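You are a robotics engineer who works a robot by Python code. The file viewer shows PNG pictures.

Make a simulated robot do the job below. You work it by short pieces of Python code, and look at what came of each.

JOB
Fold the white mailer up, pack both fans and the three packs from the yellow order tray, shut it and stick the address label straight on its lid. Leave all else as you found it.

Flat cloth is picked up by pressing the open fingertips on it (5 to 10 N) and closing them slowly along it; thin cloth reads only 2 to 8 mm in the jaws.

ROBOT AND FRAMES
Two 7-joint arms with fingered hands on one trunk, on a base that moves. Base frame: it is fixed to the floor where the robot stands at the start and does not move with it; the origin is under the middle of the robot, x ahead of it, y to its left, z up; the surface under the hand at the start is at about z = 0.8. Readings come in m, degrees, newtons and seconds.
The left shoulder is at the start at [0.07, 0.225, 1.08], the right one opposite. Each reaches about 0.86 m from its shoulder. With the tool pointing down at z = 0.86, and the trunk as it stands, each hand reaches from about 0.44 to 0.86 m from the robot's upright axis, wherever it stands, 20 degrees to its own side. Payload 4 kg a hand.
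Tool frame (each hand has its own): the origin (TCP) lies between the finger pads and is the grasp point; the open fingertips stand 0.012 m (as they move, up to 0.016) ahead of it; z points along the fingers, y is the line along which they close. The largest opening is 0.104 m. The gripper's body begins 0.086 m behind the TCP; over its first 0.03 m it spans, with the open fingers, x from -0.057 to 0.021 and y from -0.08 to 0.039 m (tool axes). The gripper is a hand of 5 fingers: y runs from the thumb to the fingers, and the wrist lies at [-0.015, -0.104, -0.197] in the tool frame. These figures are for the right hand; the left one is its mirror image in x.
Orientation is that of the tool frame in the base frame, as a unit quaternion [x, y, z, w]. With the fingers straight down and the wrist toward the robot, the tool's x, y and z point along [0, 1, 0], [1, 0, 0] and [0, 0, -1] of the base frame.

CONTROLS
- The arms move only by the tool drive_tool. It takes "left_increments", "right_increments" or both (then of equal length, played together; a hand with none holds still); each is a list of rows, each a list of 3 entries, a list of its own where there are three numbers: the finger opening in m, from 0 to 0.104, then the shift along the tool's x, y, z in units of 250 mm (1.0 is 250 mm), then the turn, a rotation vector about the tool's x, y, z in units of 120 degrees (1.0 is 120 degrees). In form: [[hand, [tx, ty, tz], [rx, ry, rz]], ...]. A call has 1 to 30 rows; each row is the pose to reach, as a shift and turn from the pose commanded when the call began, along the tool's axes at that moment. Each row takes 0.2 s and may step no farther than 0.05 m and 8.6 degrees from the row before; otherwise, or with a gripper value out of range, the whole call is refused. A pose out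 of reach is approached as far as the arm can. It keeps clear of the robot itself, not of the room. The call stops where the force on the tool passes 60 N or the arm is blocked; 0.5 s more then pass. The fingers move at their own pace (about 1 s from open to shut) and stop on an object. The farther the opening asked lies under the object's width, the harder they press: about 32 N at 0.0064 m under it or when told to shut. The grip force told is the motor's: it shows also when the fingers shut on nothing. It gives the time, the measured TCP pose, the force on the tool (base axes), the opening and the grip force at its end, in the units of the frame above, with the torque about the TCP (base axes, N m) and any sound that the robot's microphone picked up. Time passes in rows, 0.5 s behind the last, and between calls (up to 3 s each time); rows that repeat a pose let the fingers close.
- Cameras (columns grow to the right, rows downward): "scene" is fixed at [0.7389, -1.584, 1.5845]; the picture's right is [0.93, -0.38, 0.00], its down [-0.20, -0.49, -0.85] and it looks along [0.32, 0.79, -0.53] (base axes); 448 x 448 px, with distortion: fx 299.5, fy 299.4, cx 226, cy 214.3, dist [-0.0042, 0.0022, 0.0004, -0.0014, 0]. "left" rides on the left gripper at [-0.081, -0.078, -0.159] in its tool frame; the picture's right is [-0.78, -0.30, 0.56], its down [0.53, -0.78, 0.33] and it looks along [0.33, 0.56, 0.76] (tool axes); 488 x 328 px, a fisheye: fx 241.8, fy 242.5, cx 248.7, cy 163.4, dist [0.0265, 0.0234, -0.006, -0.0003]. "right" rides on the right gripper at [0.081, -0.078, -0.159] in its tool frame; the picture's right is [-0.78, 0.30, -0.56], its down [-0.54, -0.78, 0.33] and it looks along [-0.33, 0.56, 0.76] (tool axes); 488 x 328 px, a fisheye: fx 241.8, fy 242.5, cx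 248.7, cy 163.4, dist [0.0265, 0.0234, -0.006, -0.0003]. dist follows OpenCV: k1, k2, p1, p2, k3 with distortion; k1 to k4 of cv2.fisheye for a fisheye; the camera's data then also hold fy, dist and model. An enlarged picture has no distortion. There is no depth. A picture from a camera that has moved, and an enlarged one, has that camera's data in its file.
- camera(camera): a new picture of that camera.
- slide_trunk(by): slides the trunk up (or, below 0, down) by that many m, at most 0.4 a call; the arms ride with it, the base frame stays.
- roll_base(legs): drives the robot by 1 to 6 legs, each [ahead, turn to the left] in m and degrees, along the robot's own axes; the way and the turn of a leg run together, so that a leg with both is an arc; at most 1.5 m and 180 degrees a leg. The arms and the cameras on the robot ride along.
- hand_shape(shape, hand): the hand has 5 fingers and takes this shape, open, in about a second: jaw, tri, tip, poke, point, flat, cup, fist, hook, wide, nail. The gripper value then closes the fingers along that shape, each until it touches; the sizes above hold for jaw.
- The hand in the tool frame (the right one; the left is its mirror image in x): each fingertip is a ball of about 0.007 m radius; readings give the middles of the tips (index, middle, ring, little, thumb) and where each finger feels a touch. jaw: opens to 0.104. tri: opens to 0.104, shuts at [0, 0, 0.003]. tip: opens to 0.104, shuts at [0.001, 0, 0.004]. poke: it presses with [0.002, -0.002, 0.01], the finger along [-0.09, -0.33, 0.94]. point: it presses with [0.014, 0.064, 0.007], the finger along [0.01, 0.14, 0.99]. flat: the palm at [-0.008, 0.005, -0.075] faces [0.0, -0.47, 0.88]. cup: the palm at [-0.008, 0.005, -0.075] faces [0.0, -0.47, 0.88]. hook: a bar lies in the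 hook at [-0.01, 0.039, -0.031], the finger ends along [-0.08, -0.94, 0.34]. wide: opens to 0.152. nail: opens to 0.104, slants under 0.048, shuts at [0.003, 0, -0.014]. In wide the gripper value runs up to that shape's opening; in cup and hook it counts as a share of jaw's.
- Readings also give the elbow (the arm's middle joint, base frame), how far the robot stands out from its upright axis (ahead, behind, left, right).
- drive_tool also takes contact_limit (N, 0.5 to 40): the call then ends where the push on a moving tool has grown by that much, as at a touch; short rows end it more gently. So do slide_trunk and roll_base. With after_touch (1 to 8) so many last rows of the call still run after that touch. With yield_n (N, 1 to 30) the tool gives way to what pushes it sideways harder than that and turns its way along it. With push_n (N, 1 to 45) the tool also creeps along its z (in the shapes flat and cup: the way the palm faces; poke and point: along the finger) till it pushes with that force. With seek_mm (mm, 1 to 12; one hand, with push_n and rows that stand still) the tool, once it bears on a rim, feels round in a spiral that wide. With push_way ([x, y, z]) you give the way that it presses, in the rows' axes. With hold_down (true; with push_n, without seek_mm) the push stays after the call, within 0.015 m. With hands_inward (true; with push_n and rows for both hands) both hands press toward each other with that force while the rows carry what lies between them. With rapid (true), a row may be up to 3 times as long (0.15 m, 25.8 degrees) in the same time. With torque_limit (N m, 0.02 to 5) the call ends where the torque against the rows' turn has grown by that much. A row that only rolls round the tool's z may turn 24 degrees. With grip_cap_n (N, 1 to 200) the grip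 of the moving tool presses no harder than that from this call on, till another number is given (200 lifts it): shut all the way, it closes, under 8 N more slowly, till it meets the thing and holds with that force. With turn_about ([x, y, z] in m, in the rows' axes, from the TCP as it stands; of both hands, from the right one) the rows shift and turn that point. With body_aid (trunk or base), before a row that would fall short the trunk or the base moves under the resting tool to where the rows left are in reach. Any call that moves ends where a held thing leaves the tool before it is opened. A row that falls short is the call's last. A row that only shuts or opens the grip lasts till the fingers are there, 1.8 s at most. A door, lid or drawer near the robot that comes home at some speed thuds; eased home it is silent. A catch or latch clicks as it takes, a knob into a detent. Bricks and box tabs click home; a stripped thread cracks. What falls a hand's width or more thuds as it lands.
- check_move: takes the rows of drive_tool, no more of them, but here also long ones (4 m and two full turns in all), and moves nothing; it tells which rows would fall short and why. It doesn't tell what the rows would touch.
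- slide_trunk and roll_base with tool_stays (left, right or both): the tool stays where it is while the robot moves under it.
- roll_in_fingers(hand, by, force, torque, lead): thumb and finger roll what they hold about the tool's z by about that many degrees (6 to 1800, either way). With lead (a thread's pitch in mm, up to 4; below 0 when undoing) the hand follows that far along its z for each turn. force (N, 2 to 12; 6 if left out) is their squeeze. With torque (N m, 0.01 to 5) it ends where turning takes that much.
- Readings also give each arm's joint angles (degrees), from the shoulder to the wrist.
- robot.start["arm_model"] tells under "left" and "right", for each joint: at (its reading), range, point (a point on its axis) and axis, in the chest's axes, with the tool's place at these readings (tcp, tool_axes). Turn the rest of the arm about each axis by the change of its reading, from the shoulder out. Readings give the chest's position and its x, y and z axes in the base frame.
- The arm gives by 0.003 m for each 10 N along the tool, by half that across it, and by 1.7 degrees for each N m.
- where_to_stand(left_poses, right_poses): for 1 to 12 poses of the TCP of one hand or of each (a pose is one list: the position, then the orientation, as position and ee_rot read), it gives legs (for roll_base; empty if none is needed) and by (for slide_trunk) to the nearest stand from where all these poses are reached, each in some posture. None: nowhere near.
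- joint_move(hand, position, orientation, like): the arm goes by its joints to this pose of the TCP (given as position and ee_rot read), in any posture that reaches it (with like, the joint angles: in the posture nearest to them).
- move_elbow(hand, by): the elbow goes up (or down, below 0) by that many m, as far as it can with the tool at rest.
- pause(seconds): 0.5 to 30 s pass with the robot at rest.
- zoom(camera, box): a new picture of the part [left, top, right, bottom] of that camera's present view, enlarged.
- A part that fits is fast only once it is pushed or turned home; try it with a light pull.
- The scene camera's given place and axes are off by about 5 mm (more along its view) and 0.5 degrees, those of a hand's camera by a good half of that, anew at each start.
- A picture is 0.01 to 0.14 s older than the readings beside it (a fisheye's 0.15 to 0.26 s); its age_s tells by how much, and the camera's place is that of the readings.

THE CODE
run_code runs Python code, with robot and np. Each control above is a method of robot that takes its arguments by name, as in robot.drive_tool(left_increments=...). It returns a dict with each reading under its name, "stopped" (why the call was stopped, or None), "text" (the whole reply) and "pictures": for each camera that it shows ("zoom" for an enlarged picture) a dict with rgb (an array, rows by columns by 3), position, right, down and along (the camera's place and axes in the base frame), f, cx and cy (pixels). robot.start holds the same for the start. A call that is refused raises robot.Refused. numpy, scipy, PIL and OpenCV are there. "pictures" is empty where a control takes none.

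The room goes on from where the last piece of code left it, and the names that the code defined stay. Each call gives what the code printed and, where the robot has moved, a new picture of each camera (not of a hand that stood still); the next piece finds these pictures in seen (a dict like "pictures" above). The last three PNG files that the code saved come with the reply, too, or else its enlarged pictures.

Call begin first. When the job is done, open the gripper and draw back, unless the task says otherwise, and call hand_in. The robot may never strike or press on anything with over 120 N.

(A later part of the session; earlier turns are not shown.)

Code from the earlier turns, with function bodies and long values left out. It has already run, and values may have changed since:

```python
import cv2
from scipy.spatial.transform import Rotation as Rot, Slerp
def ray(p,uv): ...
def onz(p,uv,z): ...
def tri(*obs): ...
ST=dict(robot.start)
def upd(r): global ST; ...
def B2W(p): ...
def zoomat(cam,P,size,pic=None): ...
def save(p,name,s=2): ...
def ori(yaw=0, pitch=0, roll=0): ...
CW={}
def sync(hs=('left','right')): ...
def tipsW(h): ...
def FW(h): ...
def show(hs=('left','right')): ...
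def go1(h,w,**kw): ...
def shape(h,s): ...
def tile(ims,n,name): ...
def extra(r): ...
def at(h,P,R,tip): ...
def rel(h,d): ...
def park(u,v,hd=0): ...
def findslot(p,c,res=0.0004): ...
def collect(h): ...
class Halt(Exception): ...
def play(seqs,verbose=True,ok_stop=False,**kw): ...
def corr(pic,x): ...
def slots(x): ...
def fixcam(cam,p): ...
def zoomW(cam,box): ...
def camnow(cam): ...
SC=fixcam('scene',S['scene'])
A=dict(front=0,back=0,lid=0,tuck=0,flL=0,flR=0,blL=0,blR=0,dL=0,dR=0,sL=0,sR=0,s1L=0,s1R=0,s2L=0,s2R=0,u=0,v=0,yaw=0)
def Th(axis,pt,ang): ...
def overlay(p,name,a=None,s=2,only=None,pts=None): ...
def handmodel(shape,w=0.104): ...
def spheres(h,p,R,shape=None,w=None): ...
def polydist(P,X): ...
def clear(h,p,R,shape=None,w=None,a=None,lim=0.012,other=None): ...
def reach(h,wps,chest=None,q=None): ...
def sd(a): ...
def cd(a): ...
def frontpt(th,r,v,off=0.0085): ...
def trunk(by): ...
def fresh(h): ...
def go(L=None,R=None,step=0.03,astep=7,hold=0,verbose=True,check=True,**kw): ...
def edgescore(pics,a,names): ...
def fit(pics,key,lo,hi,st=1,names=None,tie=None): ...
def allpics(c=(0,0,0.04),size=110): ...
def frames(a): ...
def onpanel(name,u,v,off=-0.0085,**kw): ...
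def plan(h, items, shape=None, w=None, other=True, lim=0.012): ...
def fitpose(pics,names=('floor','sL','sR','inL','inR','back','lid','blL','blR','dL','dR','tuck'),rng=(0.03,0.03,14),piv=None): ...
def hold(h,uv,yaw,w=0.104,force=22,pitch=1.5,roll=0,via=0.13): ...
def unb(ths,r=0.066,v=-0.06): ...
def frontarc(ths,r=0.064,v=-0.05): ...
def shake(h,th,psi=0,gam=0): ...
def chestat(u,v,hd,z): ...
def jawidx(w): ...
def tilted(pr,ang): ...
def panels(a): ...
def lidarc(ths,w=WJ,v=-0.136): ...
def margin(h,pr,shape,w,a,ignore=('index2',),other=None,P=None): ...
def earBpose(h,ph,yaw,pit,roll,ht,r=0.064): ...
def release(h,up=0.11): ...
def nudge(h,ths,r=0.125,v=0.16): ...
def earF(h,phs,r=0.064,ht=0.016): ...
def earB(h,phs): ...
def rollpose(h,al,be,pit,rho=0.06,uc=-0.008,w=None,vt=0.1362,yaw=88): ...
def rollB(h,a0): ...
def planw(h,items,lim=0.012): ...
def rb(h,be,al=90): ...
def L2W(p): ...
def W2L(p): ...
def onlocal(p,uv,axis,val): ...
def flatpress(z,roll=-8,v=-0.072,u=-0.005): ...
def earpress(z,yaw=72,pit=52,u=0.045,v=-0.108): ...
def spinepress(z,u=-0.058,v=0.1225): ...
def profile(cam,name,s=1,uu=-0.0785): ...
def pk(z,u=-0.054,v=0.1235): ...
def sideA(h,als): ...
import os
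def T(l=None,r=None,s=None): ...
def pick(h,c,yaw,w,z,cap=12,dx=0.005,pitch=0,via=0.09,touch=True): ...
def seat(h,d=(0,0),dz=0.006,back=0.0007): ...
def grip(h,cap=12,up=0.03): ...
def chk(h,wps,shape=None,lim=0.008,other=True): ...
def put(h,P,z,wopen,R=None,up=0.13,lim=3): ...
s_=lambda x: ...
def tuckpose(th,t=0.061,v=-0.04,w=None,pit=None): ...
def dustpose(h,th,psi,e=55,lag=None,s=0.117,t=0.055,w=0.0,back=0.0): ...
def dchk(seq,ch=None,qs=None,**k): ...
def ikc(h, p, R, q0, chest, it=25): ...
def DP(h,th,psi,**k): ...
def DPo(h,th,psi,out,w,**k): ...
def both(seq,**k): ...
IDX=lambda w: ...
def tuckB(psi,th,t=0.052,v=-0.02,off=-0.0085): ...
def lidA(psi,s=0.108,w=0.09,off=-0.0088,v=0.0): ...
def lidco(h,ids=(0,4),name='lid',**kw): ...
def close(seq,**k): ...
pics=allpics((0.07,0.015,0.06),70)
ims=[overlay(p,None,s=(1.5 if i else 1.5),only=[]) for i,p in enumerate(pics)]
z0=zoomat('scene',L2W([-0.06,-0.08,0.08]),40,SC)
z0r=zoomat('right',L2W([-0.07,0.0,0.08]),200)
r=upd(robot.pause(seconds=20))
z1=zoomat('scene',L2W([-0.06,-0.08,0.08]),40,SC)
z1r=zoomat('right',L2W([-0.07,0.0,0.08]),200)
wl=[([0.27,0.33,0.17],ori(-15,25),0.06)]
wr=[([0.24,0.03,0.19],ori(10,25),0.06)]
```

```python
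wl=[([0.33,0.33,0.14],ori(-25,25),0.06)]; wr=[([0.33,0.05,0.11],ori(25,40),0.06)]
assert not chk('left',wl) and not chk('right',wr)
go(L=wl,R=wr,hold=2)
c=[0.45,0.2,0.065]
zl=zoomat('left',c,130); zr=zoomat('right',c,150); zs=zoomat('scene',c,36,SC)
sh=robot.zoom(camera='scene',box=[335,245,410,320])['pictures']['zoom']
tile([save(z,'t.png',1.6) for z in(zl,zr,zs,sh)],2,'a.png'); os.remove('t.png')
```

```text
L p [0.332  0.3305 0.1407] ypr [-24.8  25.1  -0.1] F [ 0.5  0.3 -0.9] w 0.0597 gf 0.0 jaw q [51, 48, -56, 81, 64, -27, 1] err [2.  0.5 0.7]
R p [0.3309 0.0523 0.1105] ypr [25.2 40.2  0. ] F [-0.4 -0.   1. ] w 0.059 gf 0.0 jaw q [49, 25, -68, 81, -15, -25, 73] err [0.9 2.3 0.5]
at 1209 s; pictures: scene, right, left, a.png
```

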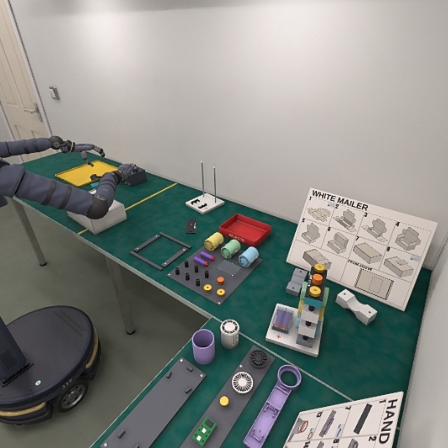

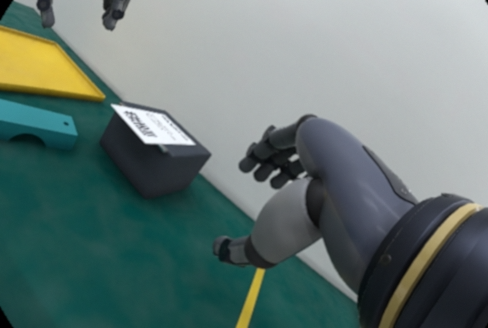

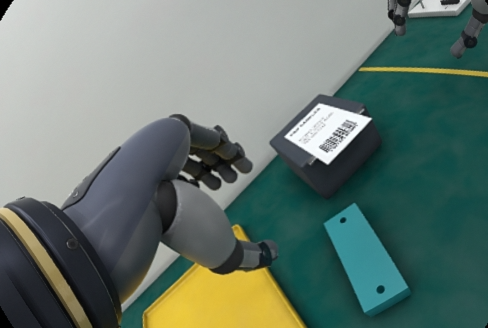

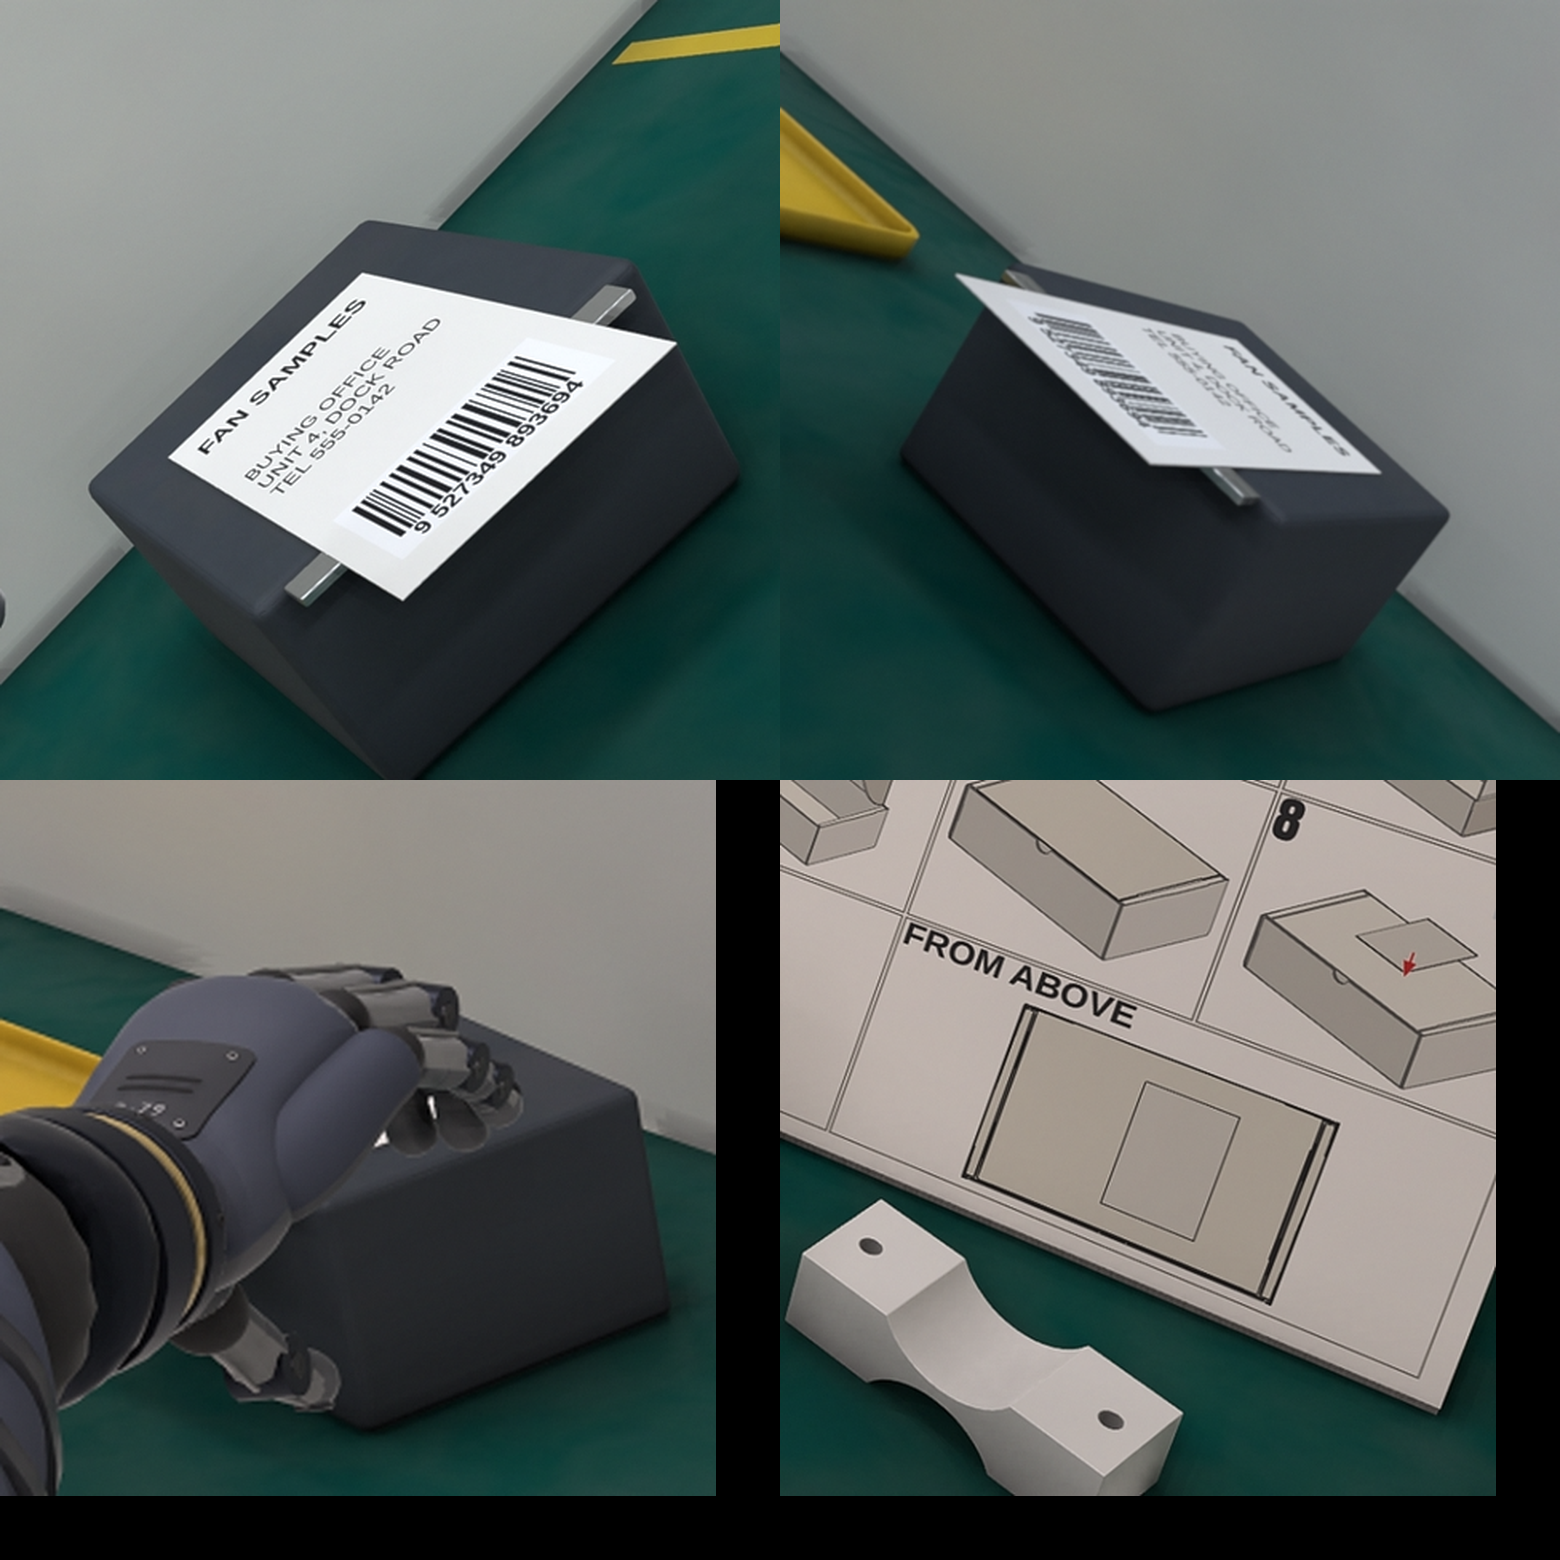

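```python
s_=lambda x:(np.array(x,float)+.5)/1.6-.5
def T2(l,r): return tri((zl,s_(l)),(zr,s_((r[0]-780,r[1]))))
LB={}
for n,l,r in [('nearL',(403,600),(955,274)),('nearR',(677,343),(1148,464)),('farR',(362,273),(1381,473)),('farL',(169,458),(1233,333)),('barR',(636,293),(1247,500)),('barL',(303,600),(1004,270)),('prnR',(637,268),(1276,520)),('prnRb',(741,478),(1150,712))]:
    X,e=T2(l,r); LB[n]=X; print(n,X.round(4),e)
print([round(np.linalg.norm(LB[a]-LB[b]),4) for a,b in(('nearL','nearR'),('nearR','farR'),('farR','farL'),('farL','nearL'))])
for a,b in(('nearR','nearL'),('nearR','farR'),('nearL','farL')): d=LB[b]-LB[a]; print(np.degrees(np.arctan2(d[1],d[0])),np.degrees(np.arcsin(d[2]/np.linalg.norm(d))))
Hm=cv2.getPerspectiveTransform(np.float32([(1027,1003),(1339,1123),(1272,1303),(963,1176)]),np.float32([(0.083,0.1272),(0.083,-0.1272),(-0.083,-0.1272),(-0.083,0.1272)]))
q=cv2.perspectiveTransform(np.float32([[(1146,1081),(1240,1117),(1194,1241),(1101,1204)]]),Hm)[0]; print(q,q.mean(0))
```

```text
nearL [0.3714 0.2448 0.0762] [0.0003, 0.0003]
nearR [0.3643 0.1695 0.0759] [0.0001, 0.0001]
farR [0.4789 0.1584 0.0755] [0.0, 0.0]
farL [0.4826 0.2348 0.0774] [0.0002, 0.0002]
barR [0.3882 0.1546 0.0741] [0.0011, 0.0011]
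barL [0.3966 0.2542 0.075 ] [0.0001, 0.0001]
prnR [0.3941 0.1469 0.0732] [0.0006, 0.0006]
prnRb [3.976e-01 1.457e-01 3.000e-04] [0.0007, 0.0007]
[np.float64(0.0756), np.float64(0.1151), np.float64(0.0765), np.float64(0.1117)]
84.6707938232412 0.1825232235385469
-5.5307534348956295 -0.21758938613579745
-5.129599460495719 0.6614524012558382
[[ 0.05640654  0.01913075]
 [ 0.05685332 -0.05705525]
 [-0.05875475 -0.05710804]
 [-0.05946249  0.01868561]] [-0.00123934 -0.01908673]
at 1209 s; pictures: none, as the robot has not moved
```

```python
print('teal',[onz(camnow('left'),x,0.028).round(3) for x in[(323,219),(355,203),(410,290),(363,310)]])
go1('right',[([0.25,-0.1,0.16],ori(25,30)),([0.13,-0.3,0.2],ori(30,15))],verbose=False)
Rp=ori(A['yaw']-2.5,2); P0=L2W([0.0,0.1272+0.013+0.012,0.045])
wp=[([0.2,0.28,0.15],ori(-10,10),0.09),(P0+[0,0.01,0.09],Rp),(P0,Rp)]
chk('left',wp,lim=0.006)
go1('left',wp,hold=1); sync('left')
p,R=CW['left']; d=Rot.from_euler('z',A['yaw'],degrees=True).apply([0,-1,0])
go1('left',[(p+d*0.085,R)],step=0.005,hold=1,ok_stop=True)
sync('left'); p,R=CW['left']
go1('left',[(p-d*0.02,R),(p-d*0.03+[0,0,0.11],R),([0.12,0.2,0.2],ori(-30,10),0.05)],verbose=False,hold=1)
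A.update(v=A['v']-0.072,u=A['u']-0.005)
pics=allpics((0.075,-0.055,0.06),70)
fitpose(pics,names=('floor','front','sR','sL','back'),rng=(0.008,0.008,4))
ims=[overlay(p,None,s=(1.5 if i else 1.5),only=['floor','front','sR','sL','back','lid']) for i,p in enumerate(pics)]
tile(ims,2,'a.png')
```

```text
teal [array([0.367, 0.29 , 0.028]), array([0.346, 0.253, 0.028]), array([0.236, 0.291, 0.028]), array([0.256, 0.33 , 0.028])]
[0.09  0.169 0.045] [-6.5  2.   0. ] [35, 36, -65, 121, 12, -82, 64] 0.0 {'sL': ('index0', 6), 'spL': ('index0', 6)}
L p [0.0907 0.1687 0.0461] ypr [-6.4  2.1 -0.2] F [-1.  -0.9 -0.4] w 0.0905 gf 0.0 jaw q [34, 36, -64, 121, 12, -82, 64] err [ 1.1 -0.3  1.1]
  touch left [[-0.0161, 0.0466, -0.0348], None, None, None, [-0.01, -0.0464, -0.0367]]
L p [0.0839 0.0858 0.045 ] ypr [-6.3  2.  -0.2] F [0.2 2.4 0.7] w 0.0896 gf 0.1 jaw q [36, 22, -69, 114, 6, -89, 66] err [-0.9  1.9 -1.1]
[(-4022, array([ 0.0621, -0.0509, -9.5534])), (-4022, array([ 0.062 , -0.0506, -9.5412])), (-4006, array([ 0.0621, -0.05  , -9.5509]))]
at 1222 s; pictures: scene, right, left, a.png
```

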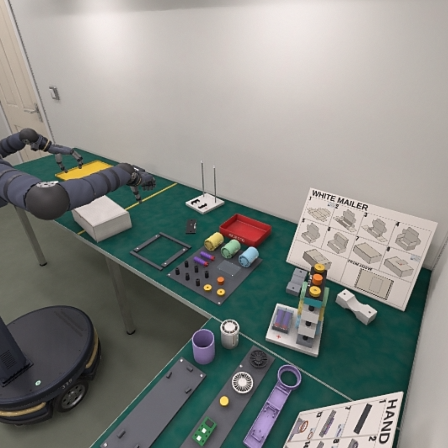

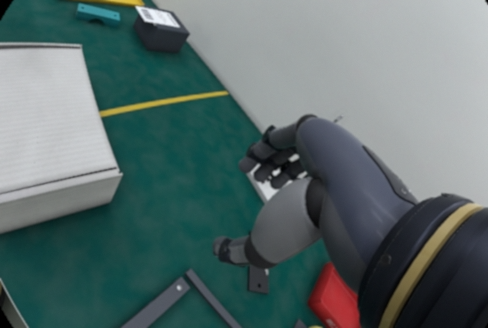

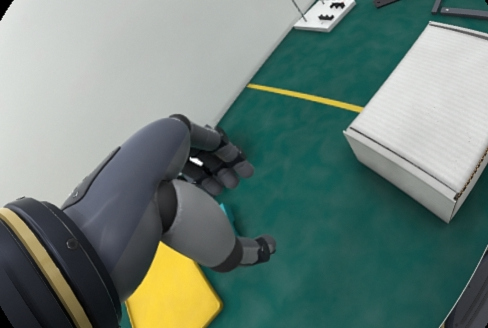

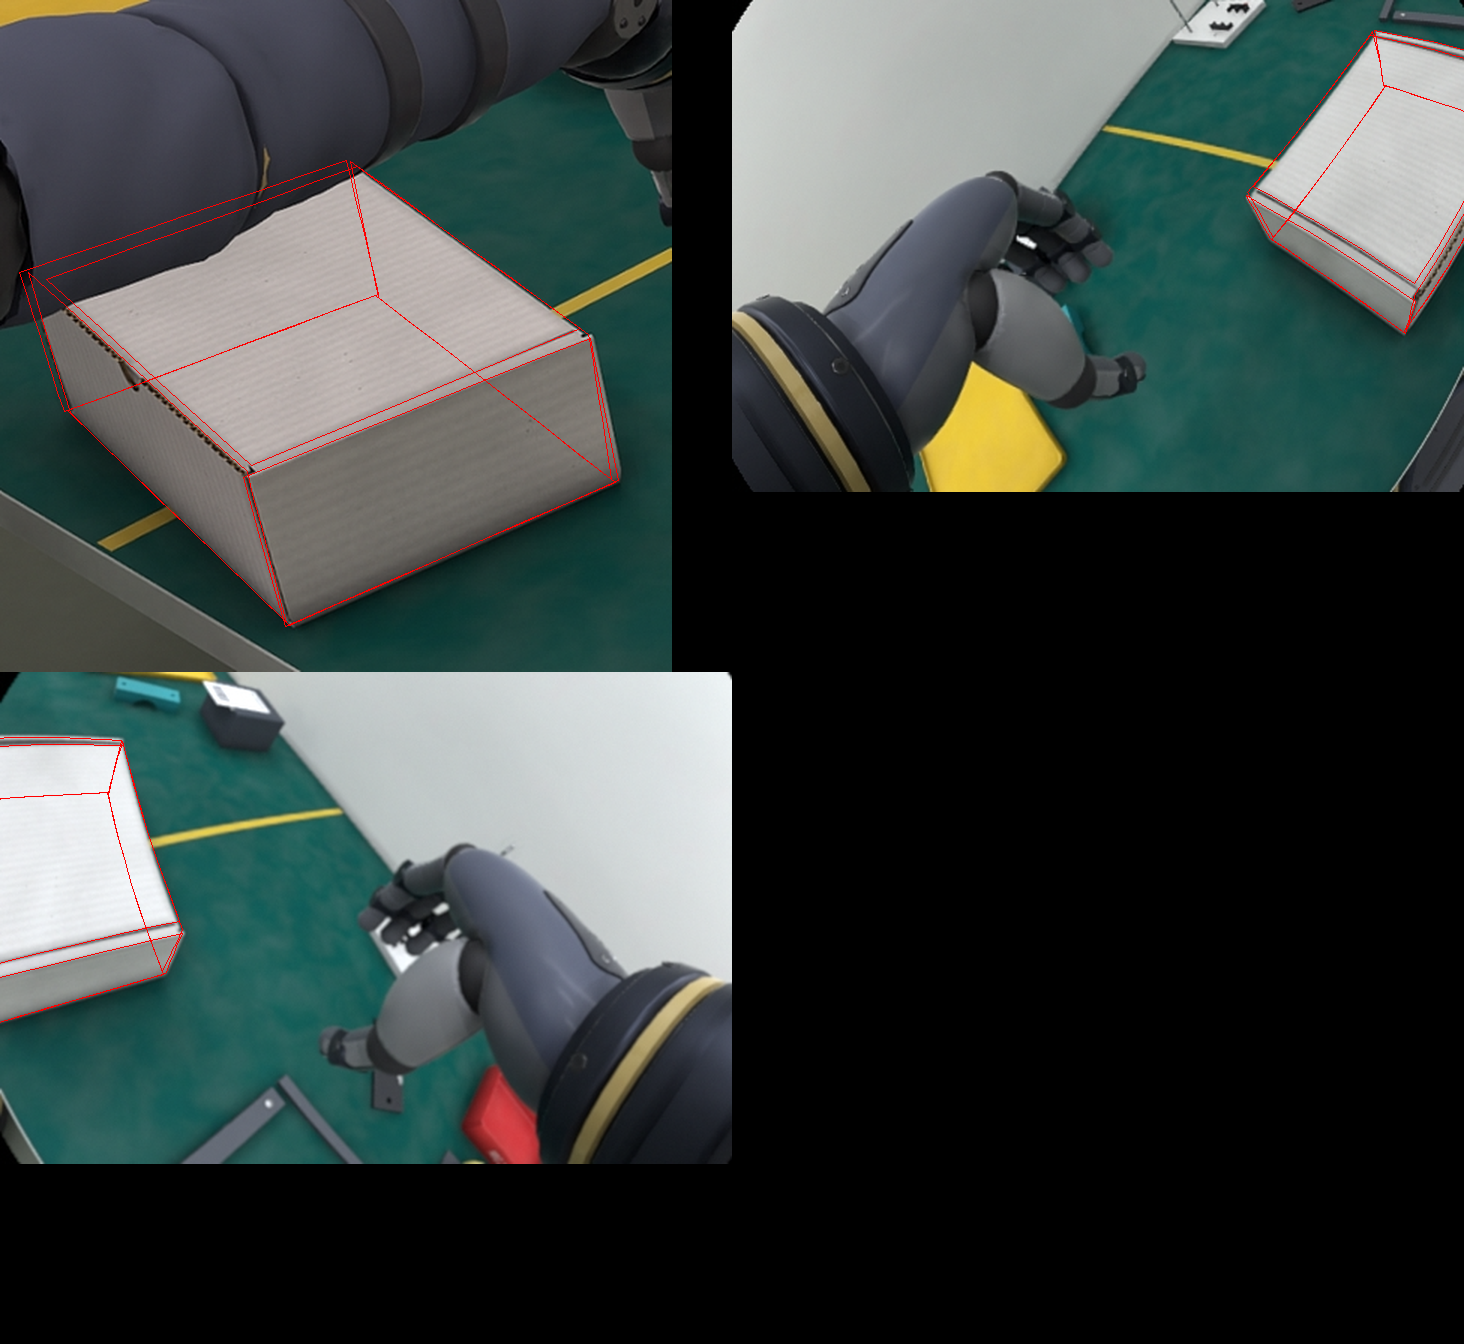

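```python
shape('left','tri'); sync('left')
LH=-5.3; LN=np.array([0.368,0.207,0.076]); dL_=np.array([cd(LH),sd(LH),0])
Rl=ori(LH,65)
def labpinch(inside,w,dz=0): return at('left',LN+dL_*inside+[0,0,dz],Rl,[0.001,-0.0005,0.0035])+(w,)
wr=[([0.3,-0.12,0.17],ori(40,30)),([0.38,0.0,0.10],ori(45,40),0.06)]
assert not chk('right',wr)
go1('right',wr,verbose=False)
wl=[([0.25,0.215,0.17],ori(-10,40),0.03),labpinch(-0.05,0.03,0.04),labpinch(-0.035,0.03,0.0)]
print(chk('left',wl), reach('left',wl+[labpinch(0.012,0.03)]))
n,c,r=spheres('left',*labpinch(0.012,0.03)[:2],'tri',0.03); i=(c[:,2]-r).argmin(); print(n[i],c[i].round(3),r[i])
teal=np.array([[0.367,0.29,0.03],[0.346,0.253,0.03],[0.236,0.291,0.03],[0.256,0.33,0.03]])
for x in wl[1:]+[labpinch(0.012,0.03)]:
    n,c,r=spheres('left',x[0],x[1],'tri',0.03); d=polydist(teal,c)-r; print(n[d.argmin()],d.min().round(3))
```

```text
0 [([26, 35, -41, 112, -10, -47, 54], 0.0), ([16, 13, -27, 82, -103, -21, 119], 0.0), ([22, 14, -35, 70, -111, -29, 134], 0.0), ([31, 12, -39, 56, -114, -32, 142], 0.0)]
wrist [0.157 0.241 0.067] 0.045
thumb2 0.076
thumb2 0.047
flange 0.036
at 1228 s; pictures: scene, right, left
```

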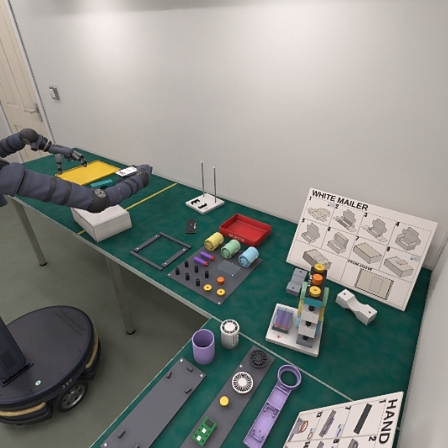

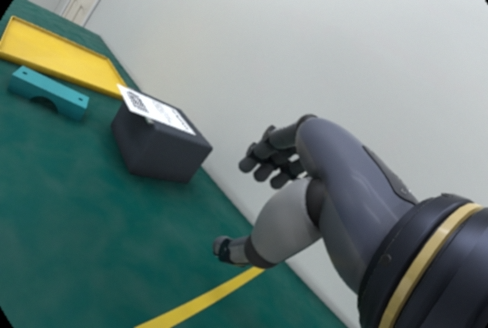

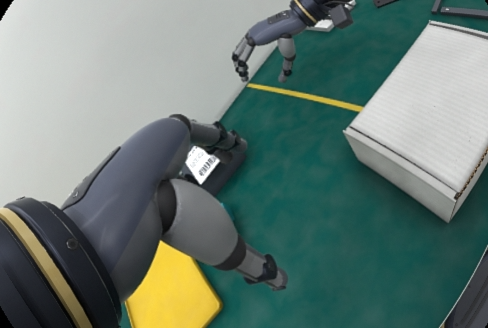

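```python
go1('left',wl[:2],astep=5,hold=1); sync('left'); print('elbow',B2W(ST['left_elbow']).round(3))
go1('left',[labpinch(-0.025,0.03)],step=0.008,hold=2,contact_limit=5); print('elbow',B2W(ST['left_elbow']).round(3)); print(tipsW('left')[[0,1,4]].round(4))
c=[0.37,0.205,0.07]
zl=zoomat('left',c,130); zr=zoomat('right',c,130); zs=zoomat('scene',c,36,SC)
tile([save(z,'t.png',1.6) for z in(zl,zr,zs)],2,'a.png'); os.remove('t.png')
```

```text
L p [0.3143 0.2079 0.1181] ypr [-6.  65.   0.1] F [-0.1  0.8 -0.7] w 0.0287 gf 0.0 tri q [16, 13, -27, 82, -104, -21, 120] err [-0.9 -3.   0.2]
elbow [-0.191  0.366  0.117]
L p [0.3403 0.2119 0.0774] ypr [-5.1 65.  -0. ] F [-0.8  0.1 -0.8] w 0.0287 gf 0.1 tri q [23, 14, -36, 68, -110, -30, 135] err [ 0.3  3.3 -0.5]
elbow [-0.155  0.371  0.135]
[[0.3528 0.2018 0.0955]
 [0.3536 0.22   0.0953]
 [0.3336 0.2117 0.0549]]
at 1234 s; pictures: scene, left, a.png
```

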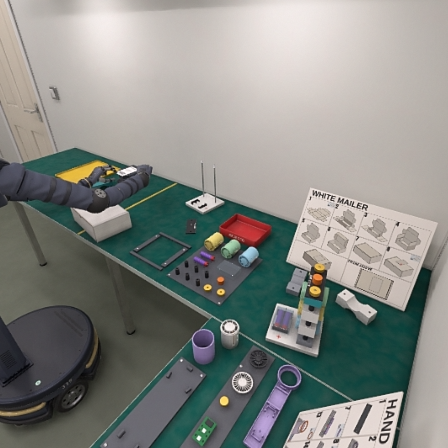

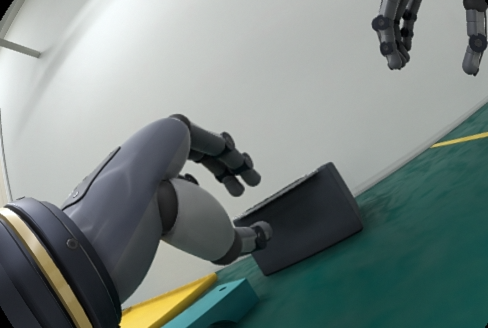

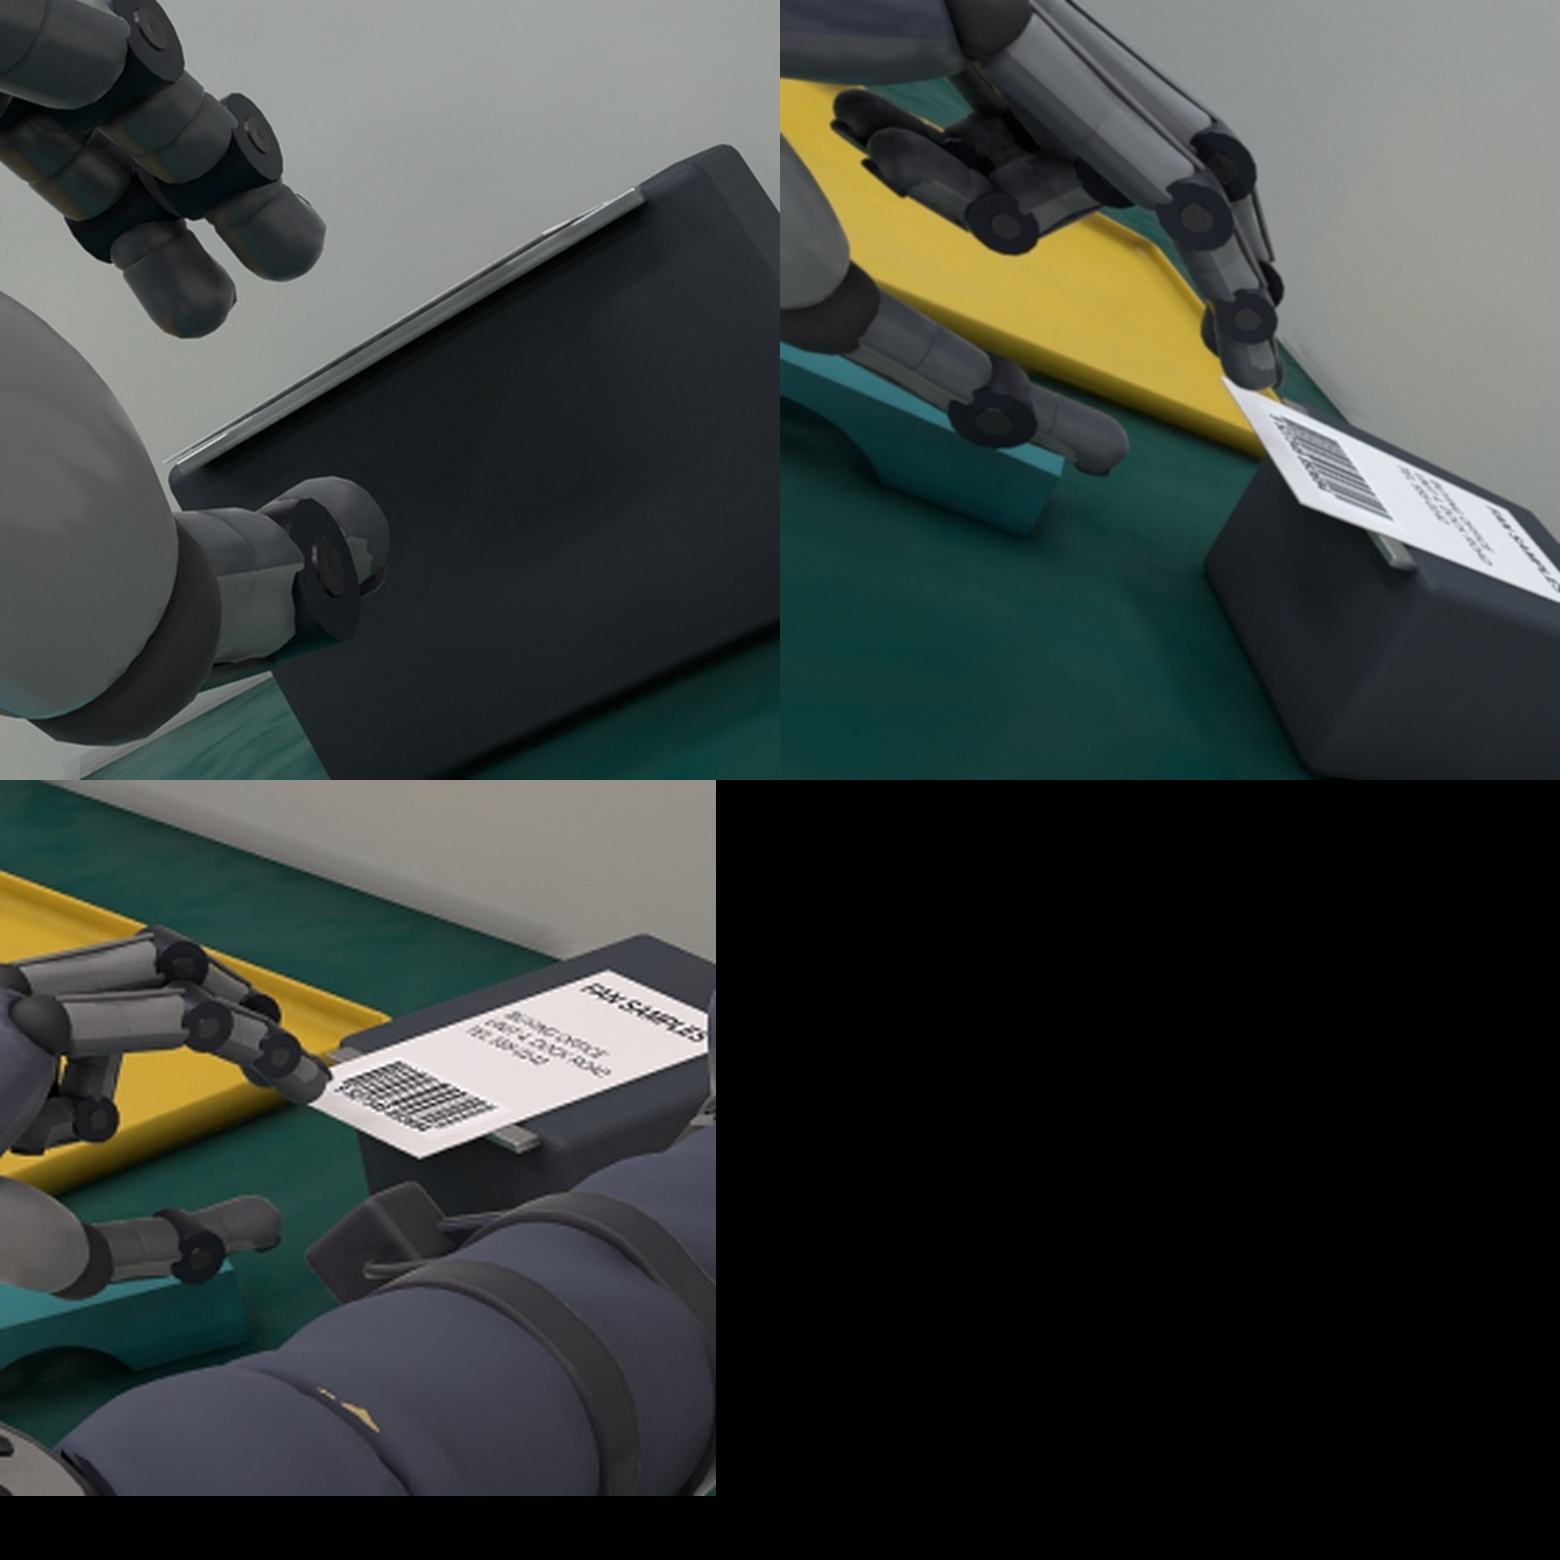

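```python
for uv,u in(((543,234),0.3643),((165,462),0.3714)):
    d=ray(zl,s_(uv)); X=zl['position']+d*(u-zl['position'][0])/d[0]; print(X.round(4))
sync('left')
go1('left',[labpinch(0.012,0.03)],step=0.004,hold=2,contact_limit=3); sync('left')
go1('left',[labpinch(0.012,0.012)],step=0.004,hold=3,contact_limit=3); print(tipsW('left')[[0,1,4]].round(4))
zl=zoomat('left',c,130); zr=zoomat('right',c,100); zs=zoomat('scene',c,30,SC)
tile([save(z,'t.png',1.6) for z in(zl,zr,zs)],2,'a.png'); os.remove('t.png')
```

```text
[0.3643 0.17   0.0742]
[0.3714 0.2457 0.0742]
L p [0.3786 0.2055 0.077 ] ypr [-4.9 65.   0. ] F [-0.3 -1.  -0.3] w 0.0287 gf 0.1 tri q [31, 12, -40, 56, -113, -32, 141] err [ 1.7  0.4 -0.9]
  >> stopped in row 4 (left hand): the force on the tool changed by as much as was asked; the commanded pose now lies on the row's line, as far along as the tool got
L p [0.3766 0.2036 0.0771] ypr [-5.3 64.9  0.1] F [-0.2 -0.2 -0.3] w 0.0106 gf 0.1 tri q [31, 12, -40, 56, -113, -32, 142] err [0. 0. 0.]
[[0.3852 0.1937 0.0874]
 [0.3866 0.2119 0.0872]
 [0.3736 0.2034 0.0631]]
at 1238 s; pictures: scene, left, a.png
```

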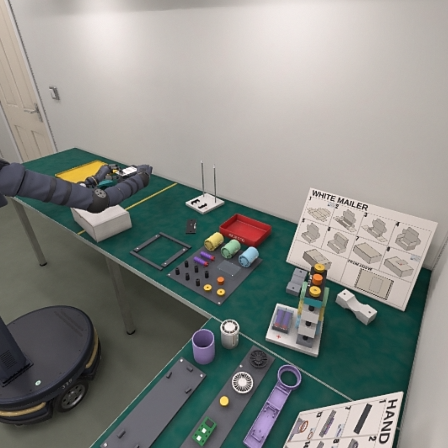

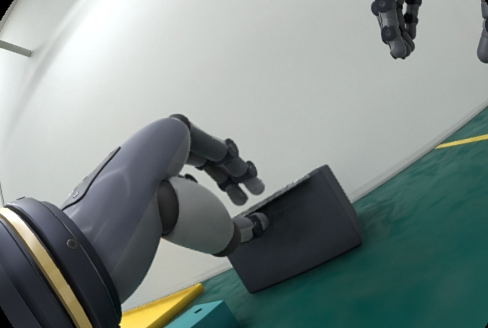

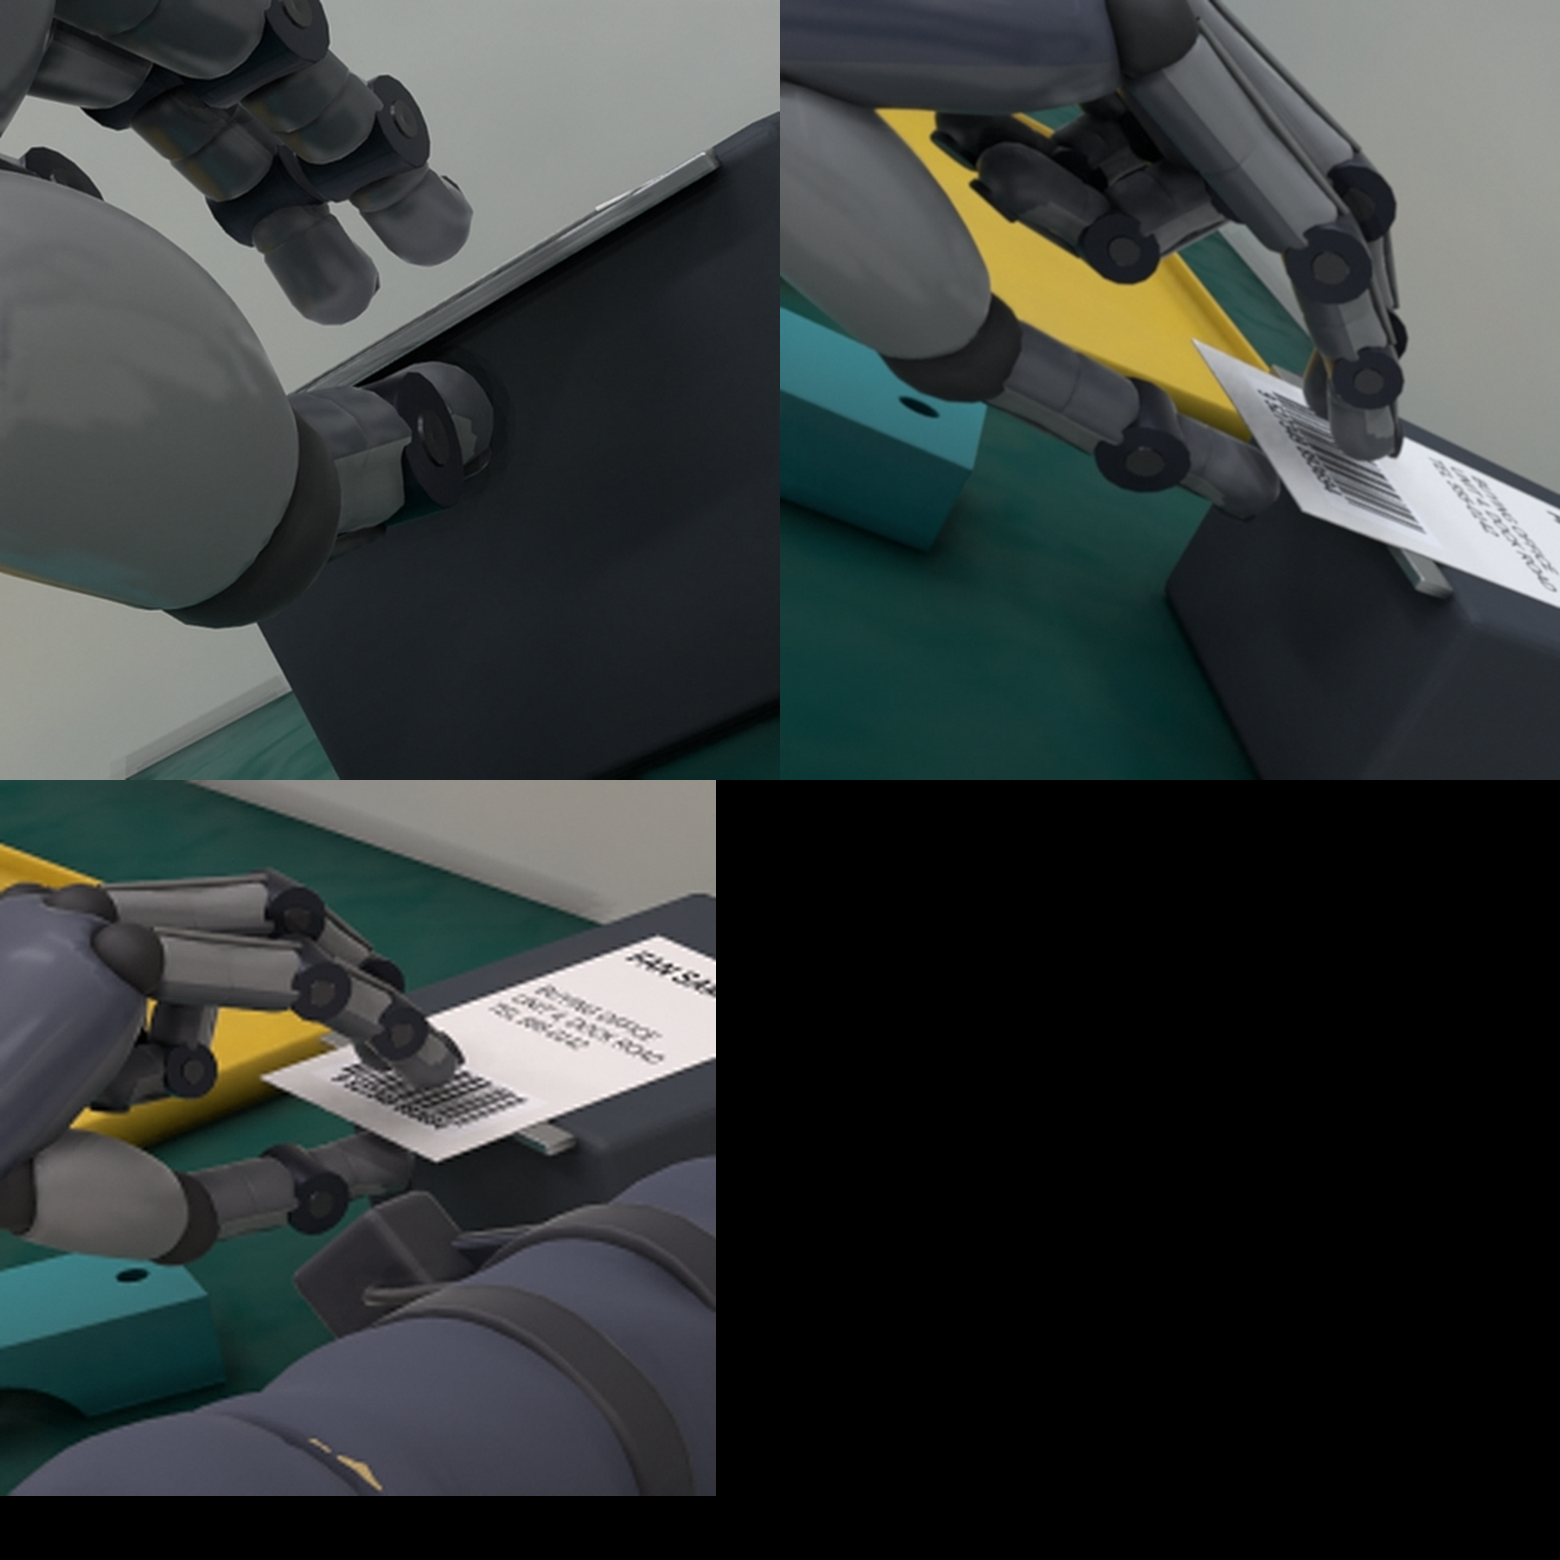

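```python
sync('left')
go1('left',[rel('left',[0.003,0.001,0.0])],hold=2)
go1('left',[(None,None,0.0)],hold=8,grip_cap_n=10); print(tipsW('left')[[0,1,4]].round(4))
zl=zoomat('left',c,130); zr=zoomat('right',[0.41,0.2,0.075],130); zs=zoomat('scene',[0.41,0.2,0.075],30,SC)
tile([save(z,'t.png',1.6) for z in(zl,zr,zs)],2,'a.png'); os.remove('t.png')
```

```text
L p [0.3792 0.205  0.0758] ypr [-5.4 65.  -0. ] F [0.6 0.3 0.1] w 0.0105 gf 0.0 tri q [32, 12, -40, 56, -113, -32, 142] err [-0.4  0.5 -1.3]
  touch left [[-0.0099, 0.0015, 0.0064], [0.0078, 0.0018, 0.0073], None, None, [-0.001, -0.0046, -0.0065]]
L p [0.379  0.2051 0.0763] ypr [-5.5 65.4 -0.1] F [ 0.5 -0.4  0.6] w 0.0 gf 10.1 tri q [32, 12, -41, 55, -113, -32, 143] err [-0.6  0.6 -0.8]
[[0.3846 0.1961 0.0791]
 [0.3857 0.2139 0.0808]
 [0.3799 0.2061 0.0701]]
at 1241 s; pictures: scene, left, a.png
```

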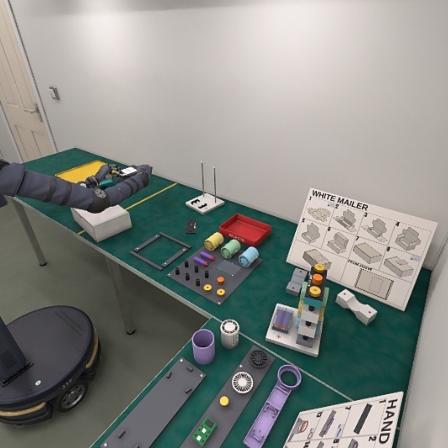

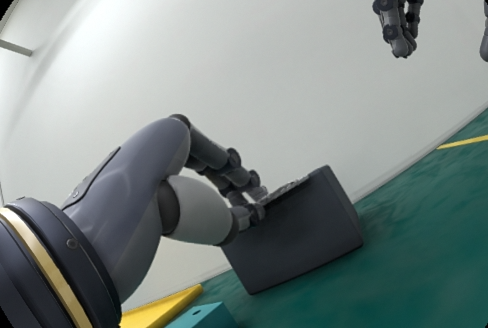

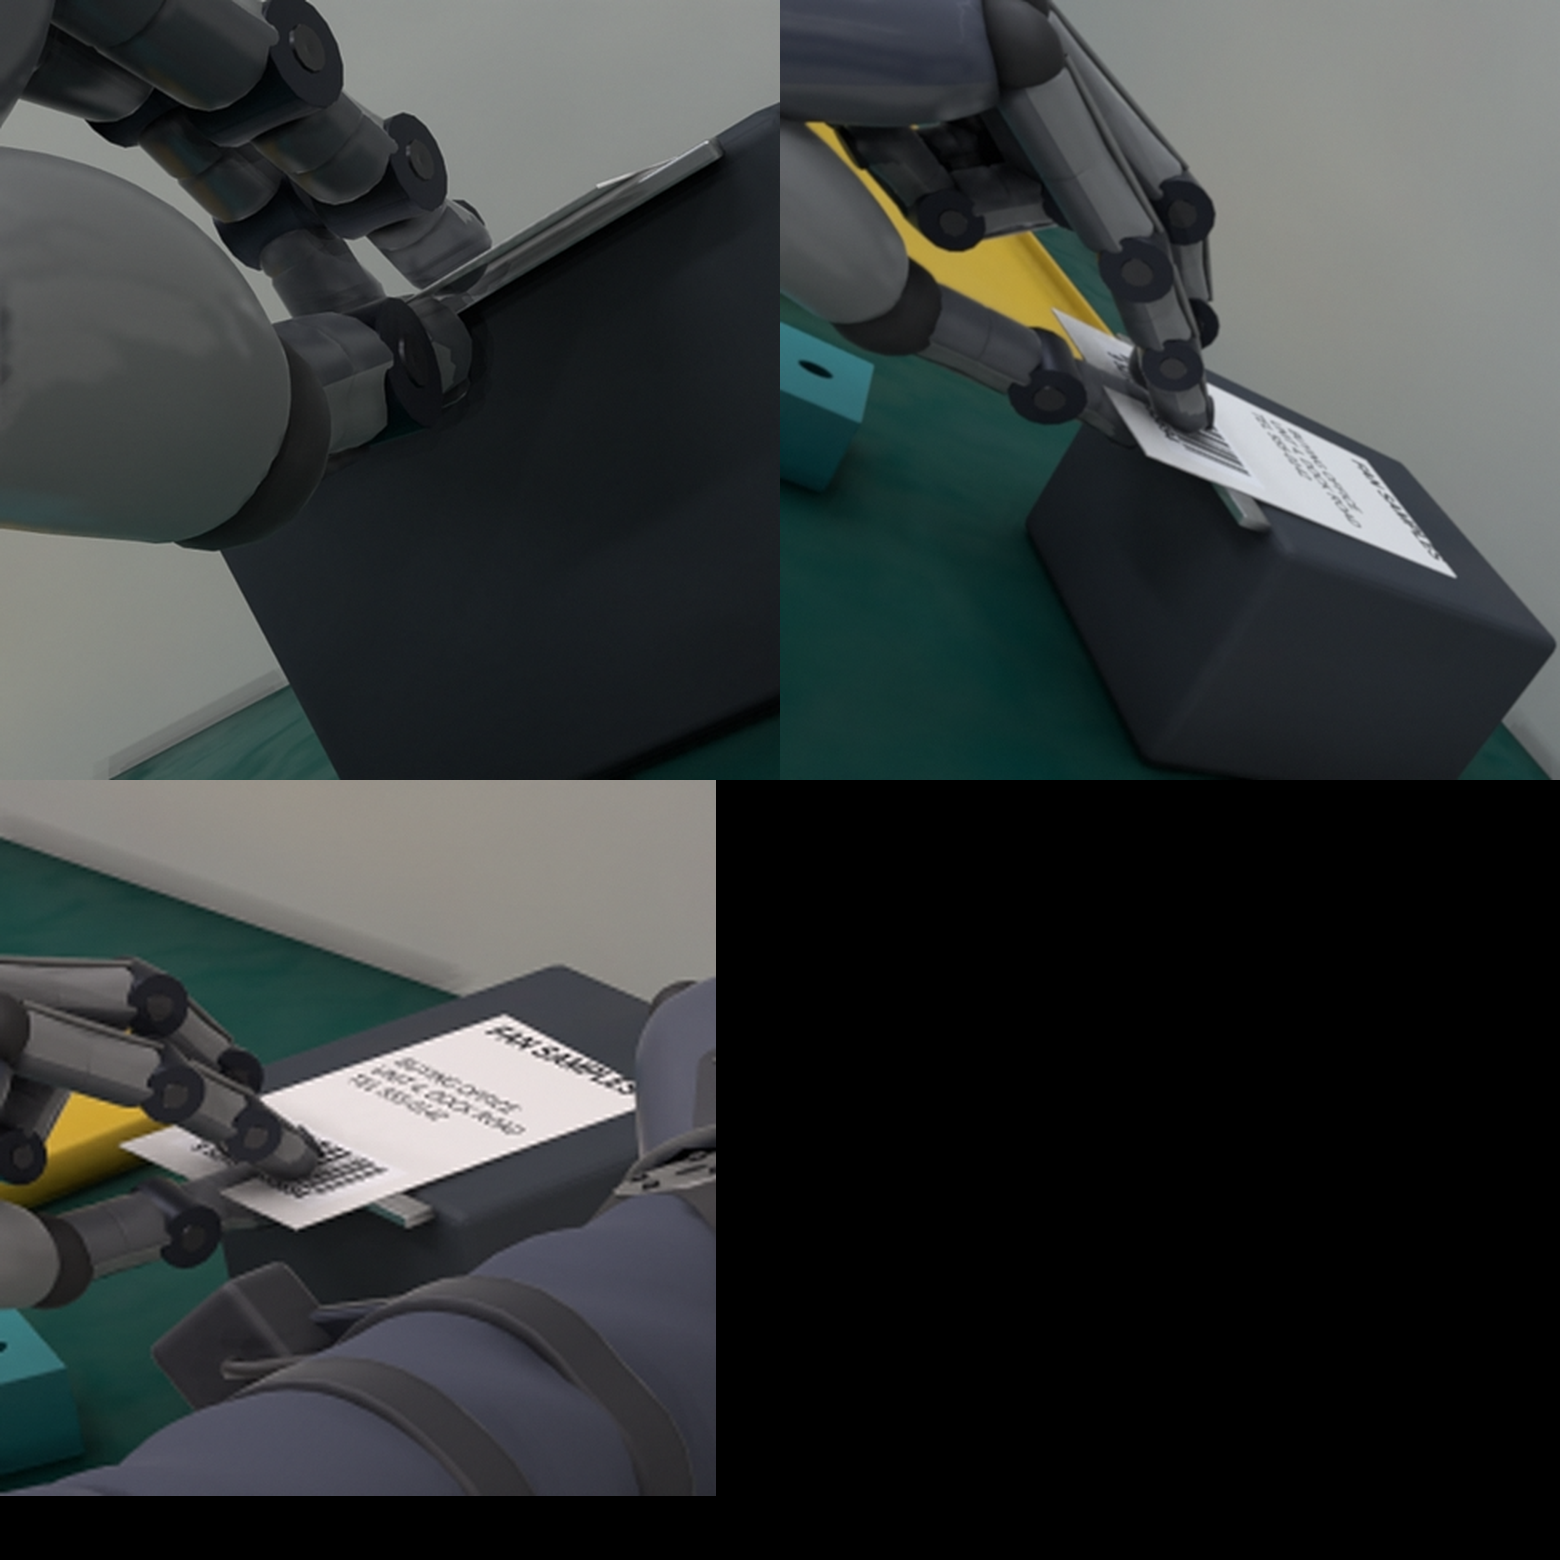

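```python
sync('left')
for d in ([-0.001,0,0.004],[-0.002,0,0.005],[-0.003,0,0.006]):
    go1('left',[rel('left',d)],step=0.0015,hold=1,ok_stop=True)
    if np.linalg.norm(FW('left'))>7: break
zl=zoomat('left',[0.41,0.2,0.085],150); zr=zoomat('right',[0.41,0.2,0.085],130); zs=zoomat('scene',[0.41,0.2,0.085],30,SC)
tile([save(z,'t.png',1.6) for z in(zl,zr,zs)],2,'a.png'); os.remove('t.png')
```

```text
touch left [[-0.0087, 0.0017, 0.0063], [0.0089, 0.0014, 0.0063], None, None, [-0.0007, -0.0037, -0.0062]]
L p [0.3786 0.2063 0.0812] ypr [-5.2 65.3 -0.1] F [-0.4  0.   0.9] w 0.0 gf 10.5 tri q [31, 12, -40, 57, -112, -32, 142] err [0.5 1.1 0.9]
  touch left [[-0.0076, 0.0005, 0.0059], [0.0088, 0.0008, 0.0049], None, None, [0.0, -0.0022, -0.0017]]
L p [0.376  0.2059 0.0867] ypr [-5.4 65.1 -0. ] F [-0.9 -0.   1.2] w 0.0 gf 10.3 tri q [31, 12, -39, 59, -111, -30, 139] err [-0.1  0.7  1.4]
  touch left [[-0.0072, 0.0004, 0.0052], [0.0089, 0.0015, 0.0037], None, None, [0.0005, -0.0012, 0.0009]]
L p [0.374 0.206 0.094] ypr [-5.4 65.1 -0. ] F [-0.1  0.3 -1.4] w 0.0 gf 10.2 tri q [30, 13, -37, 61, -110, -29, 137] err [1.  0.9 2.7]
at 1245 s; pictures: scene, left, a.png
```

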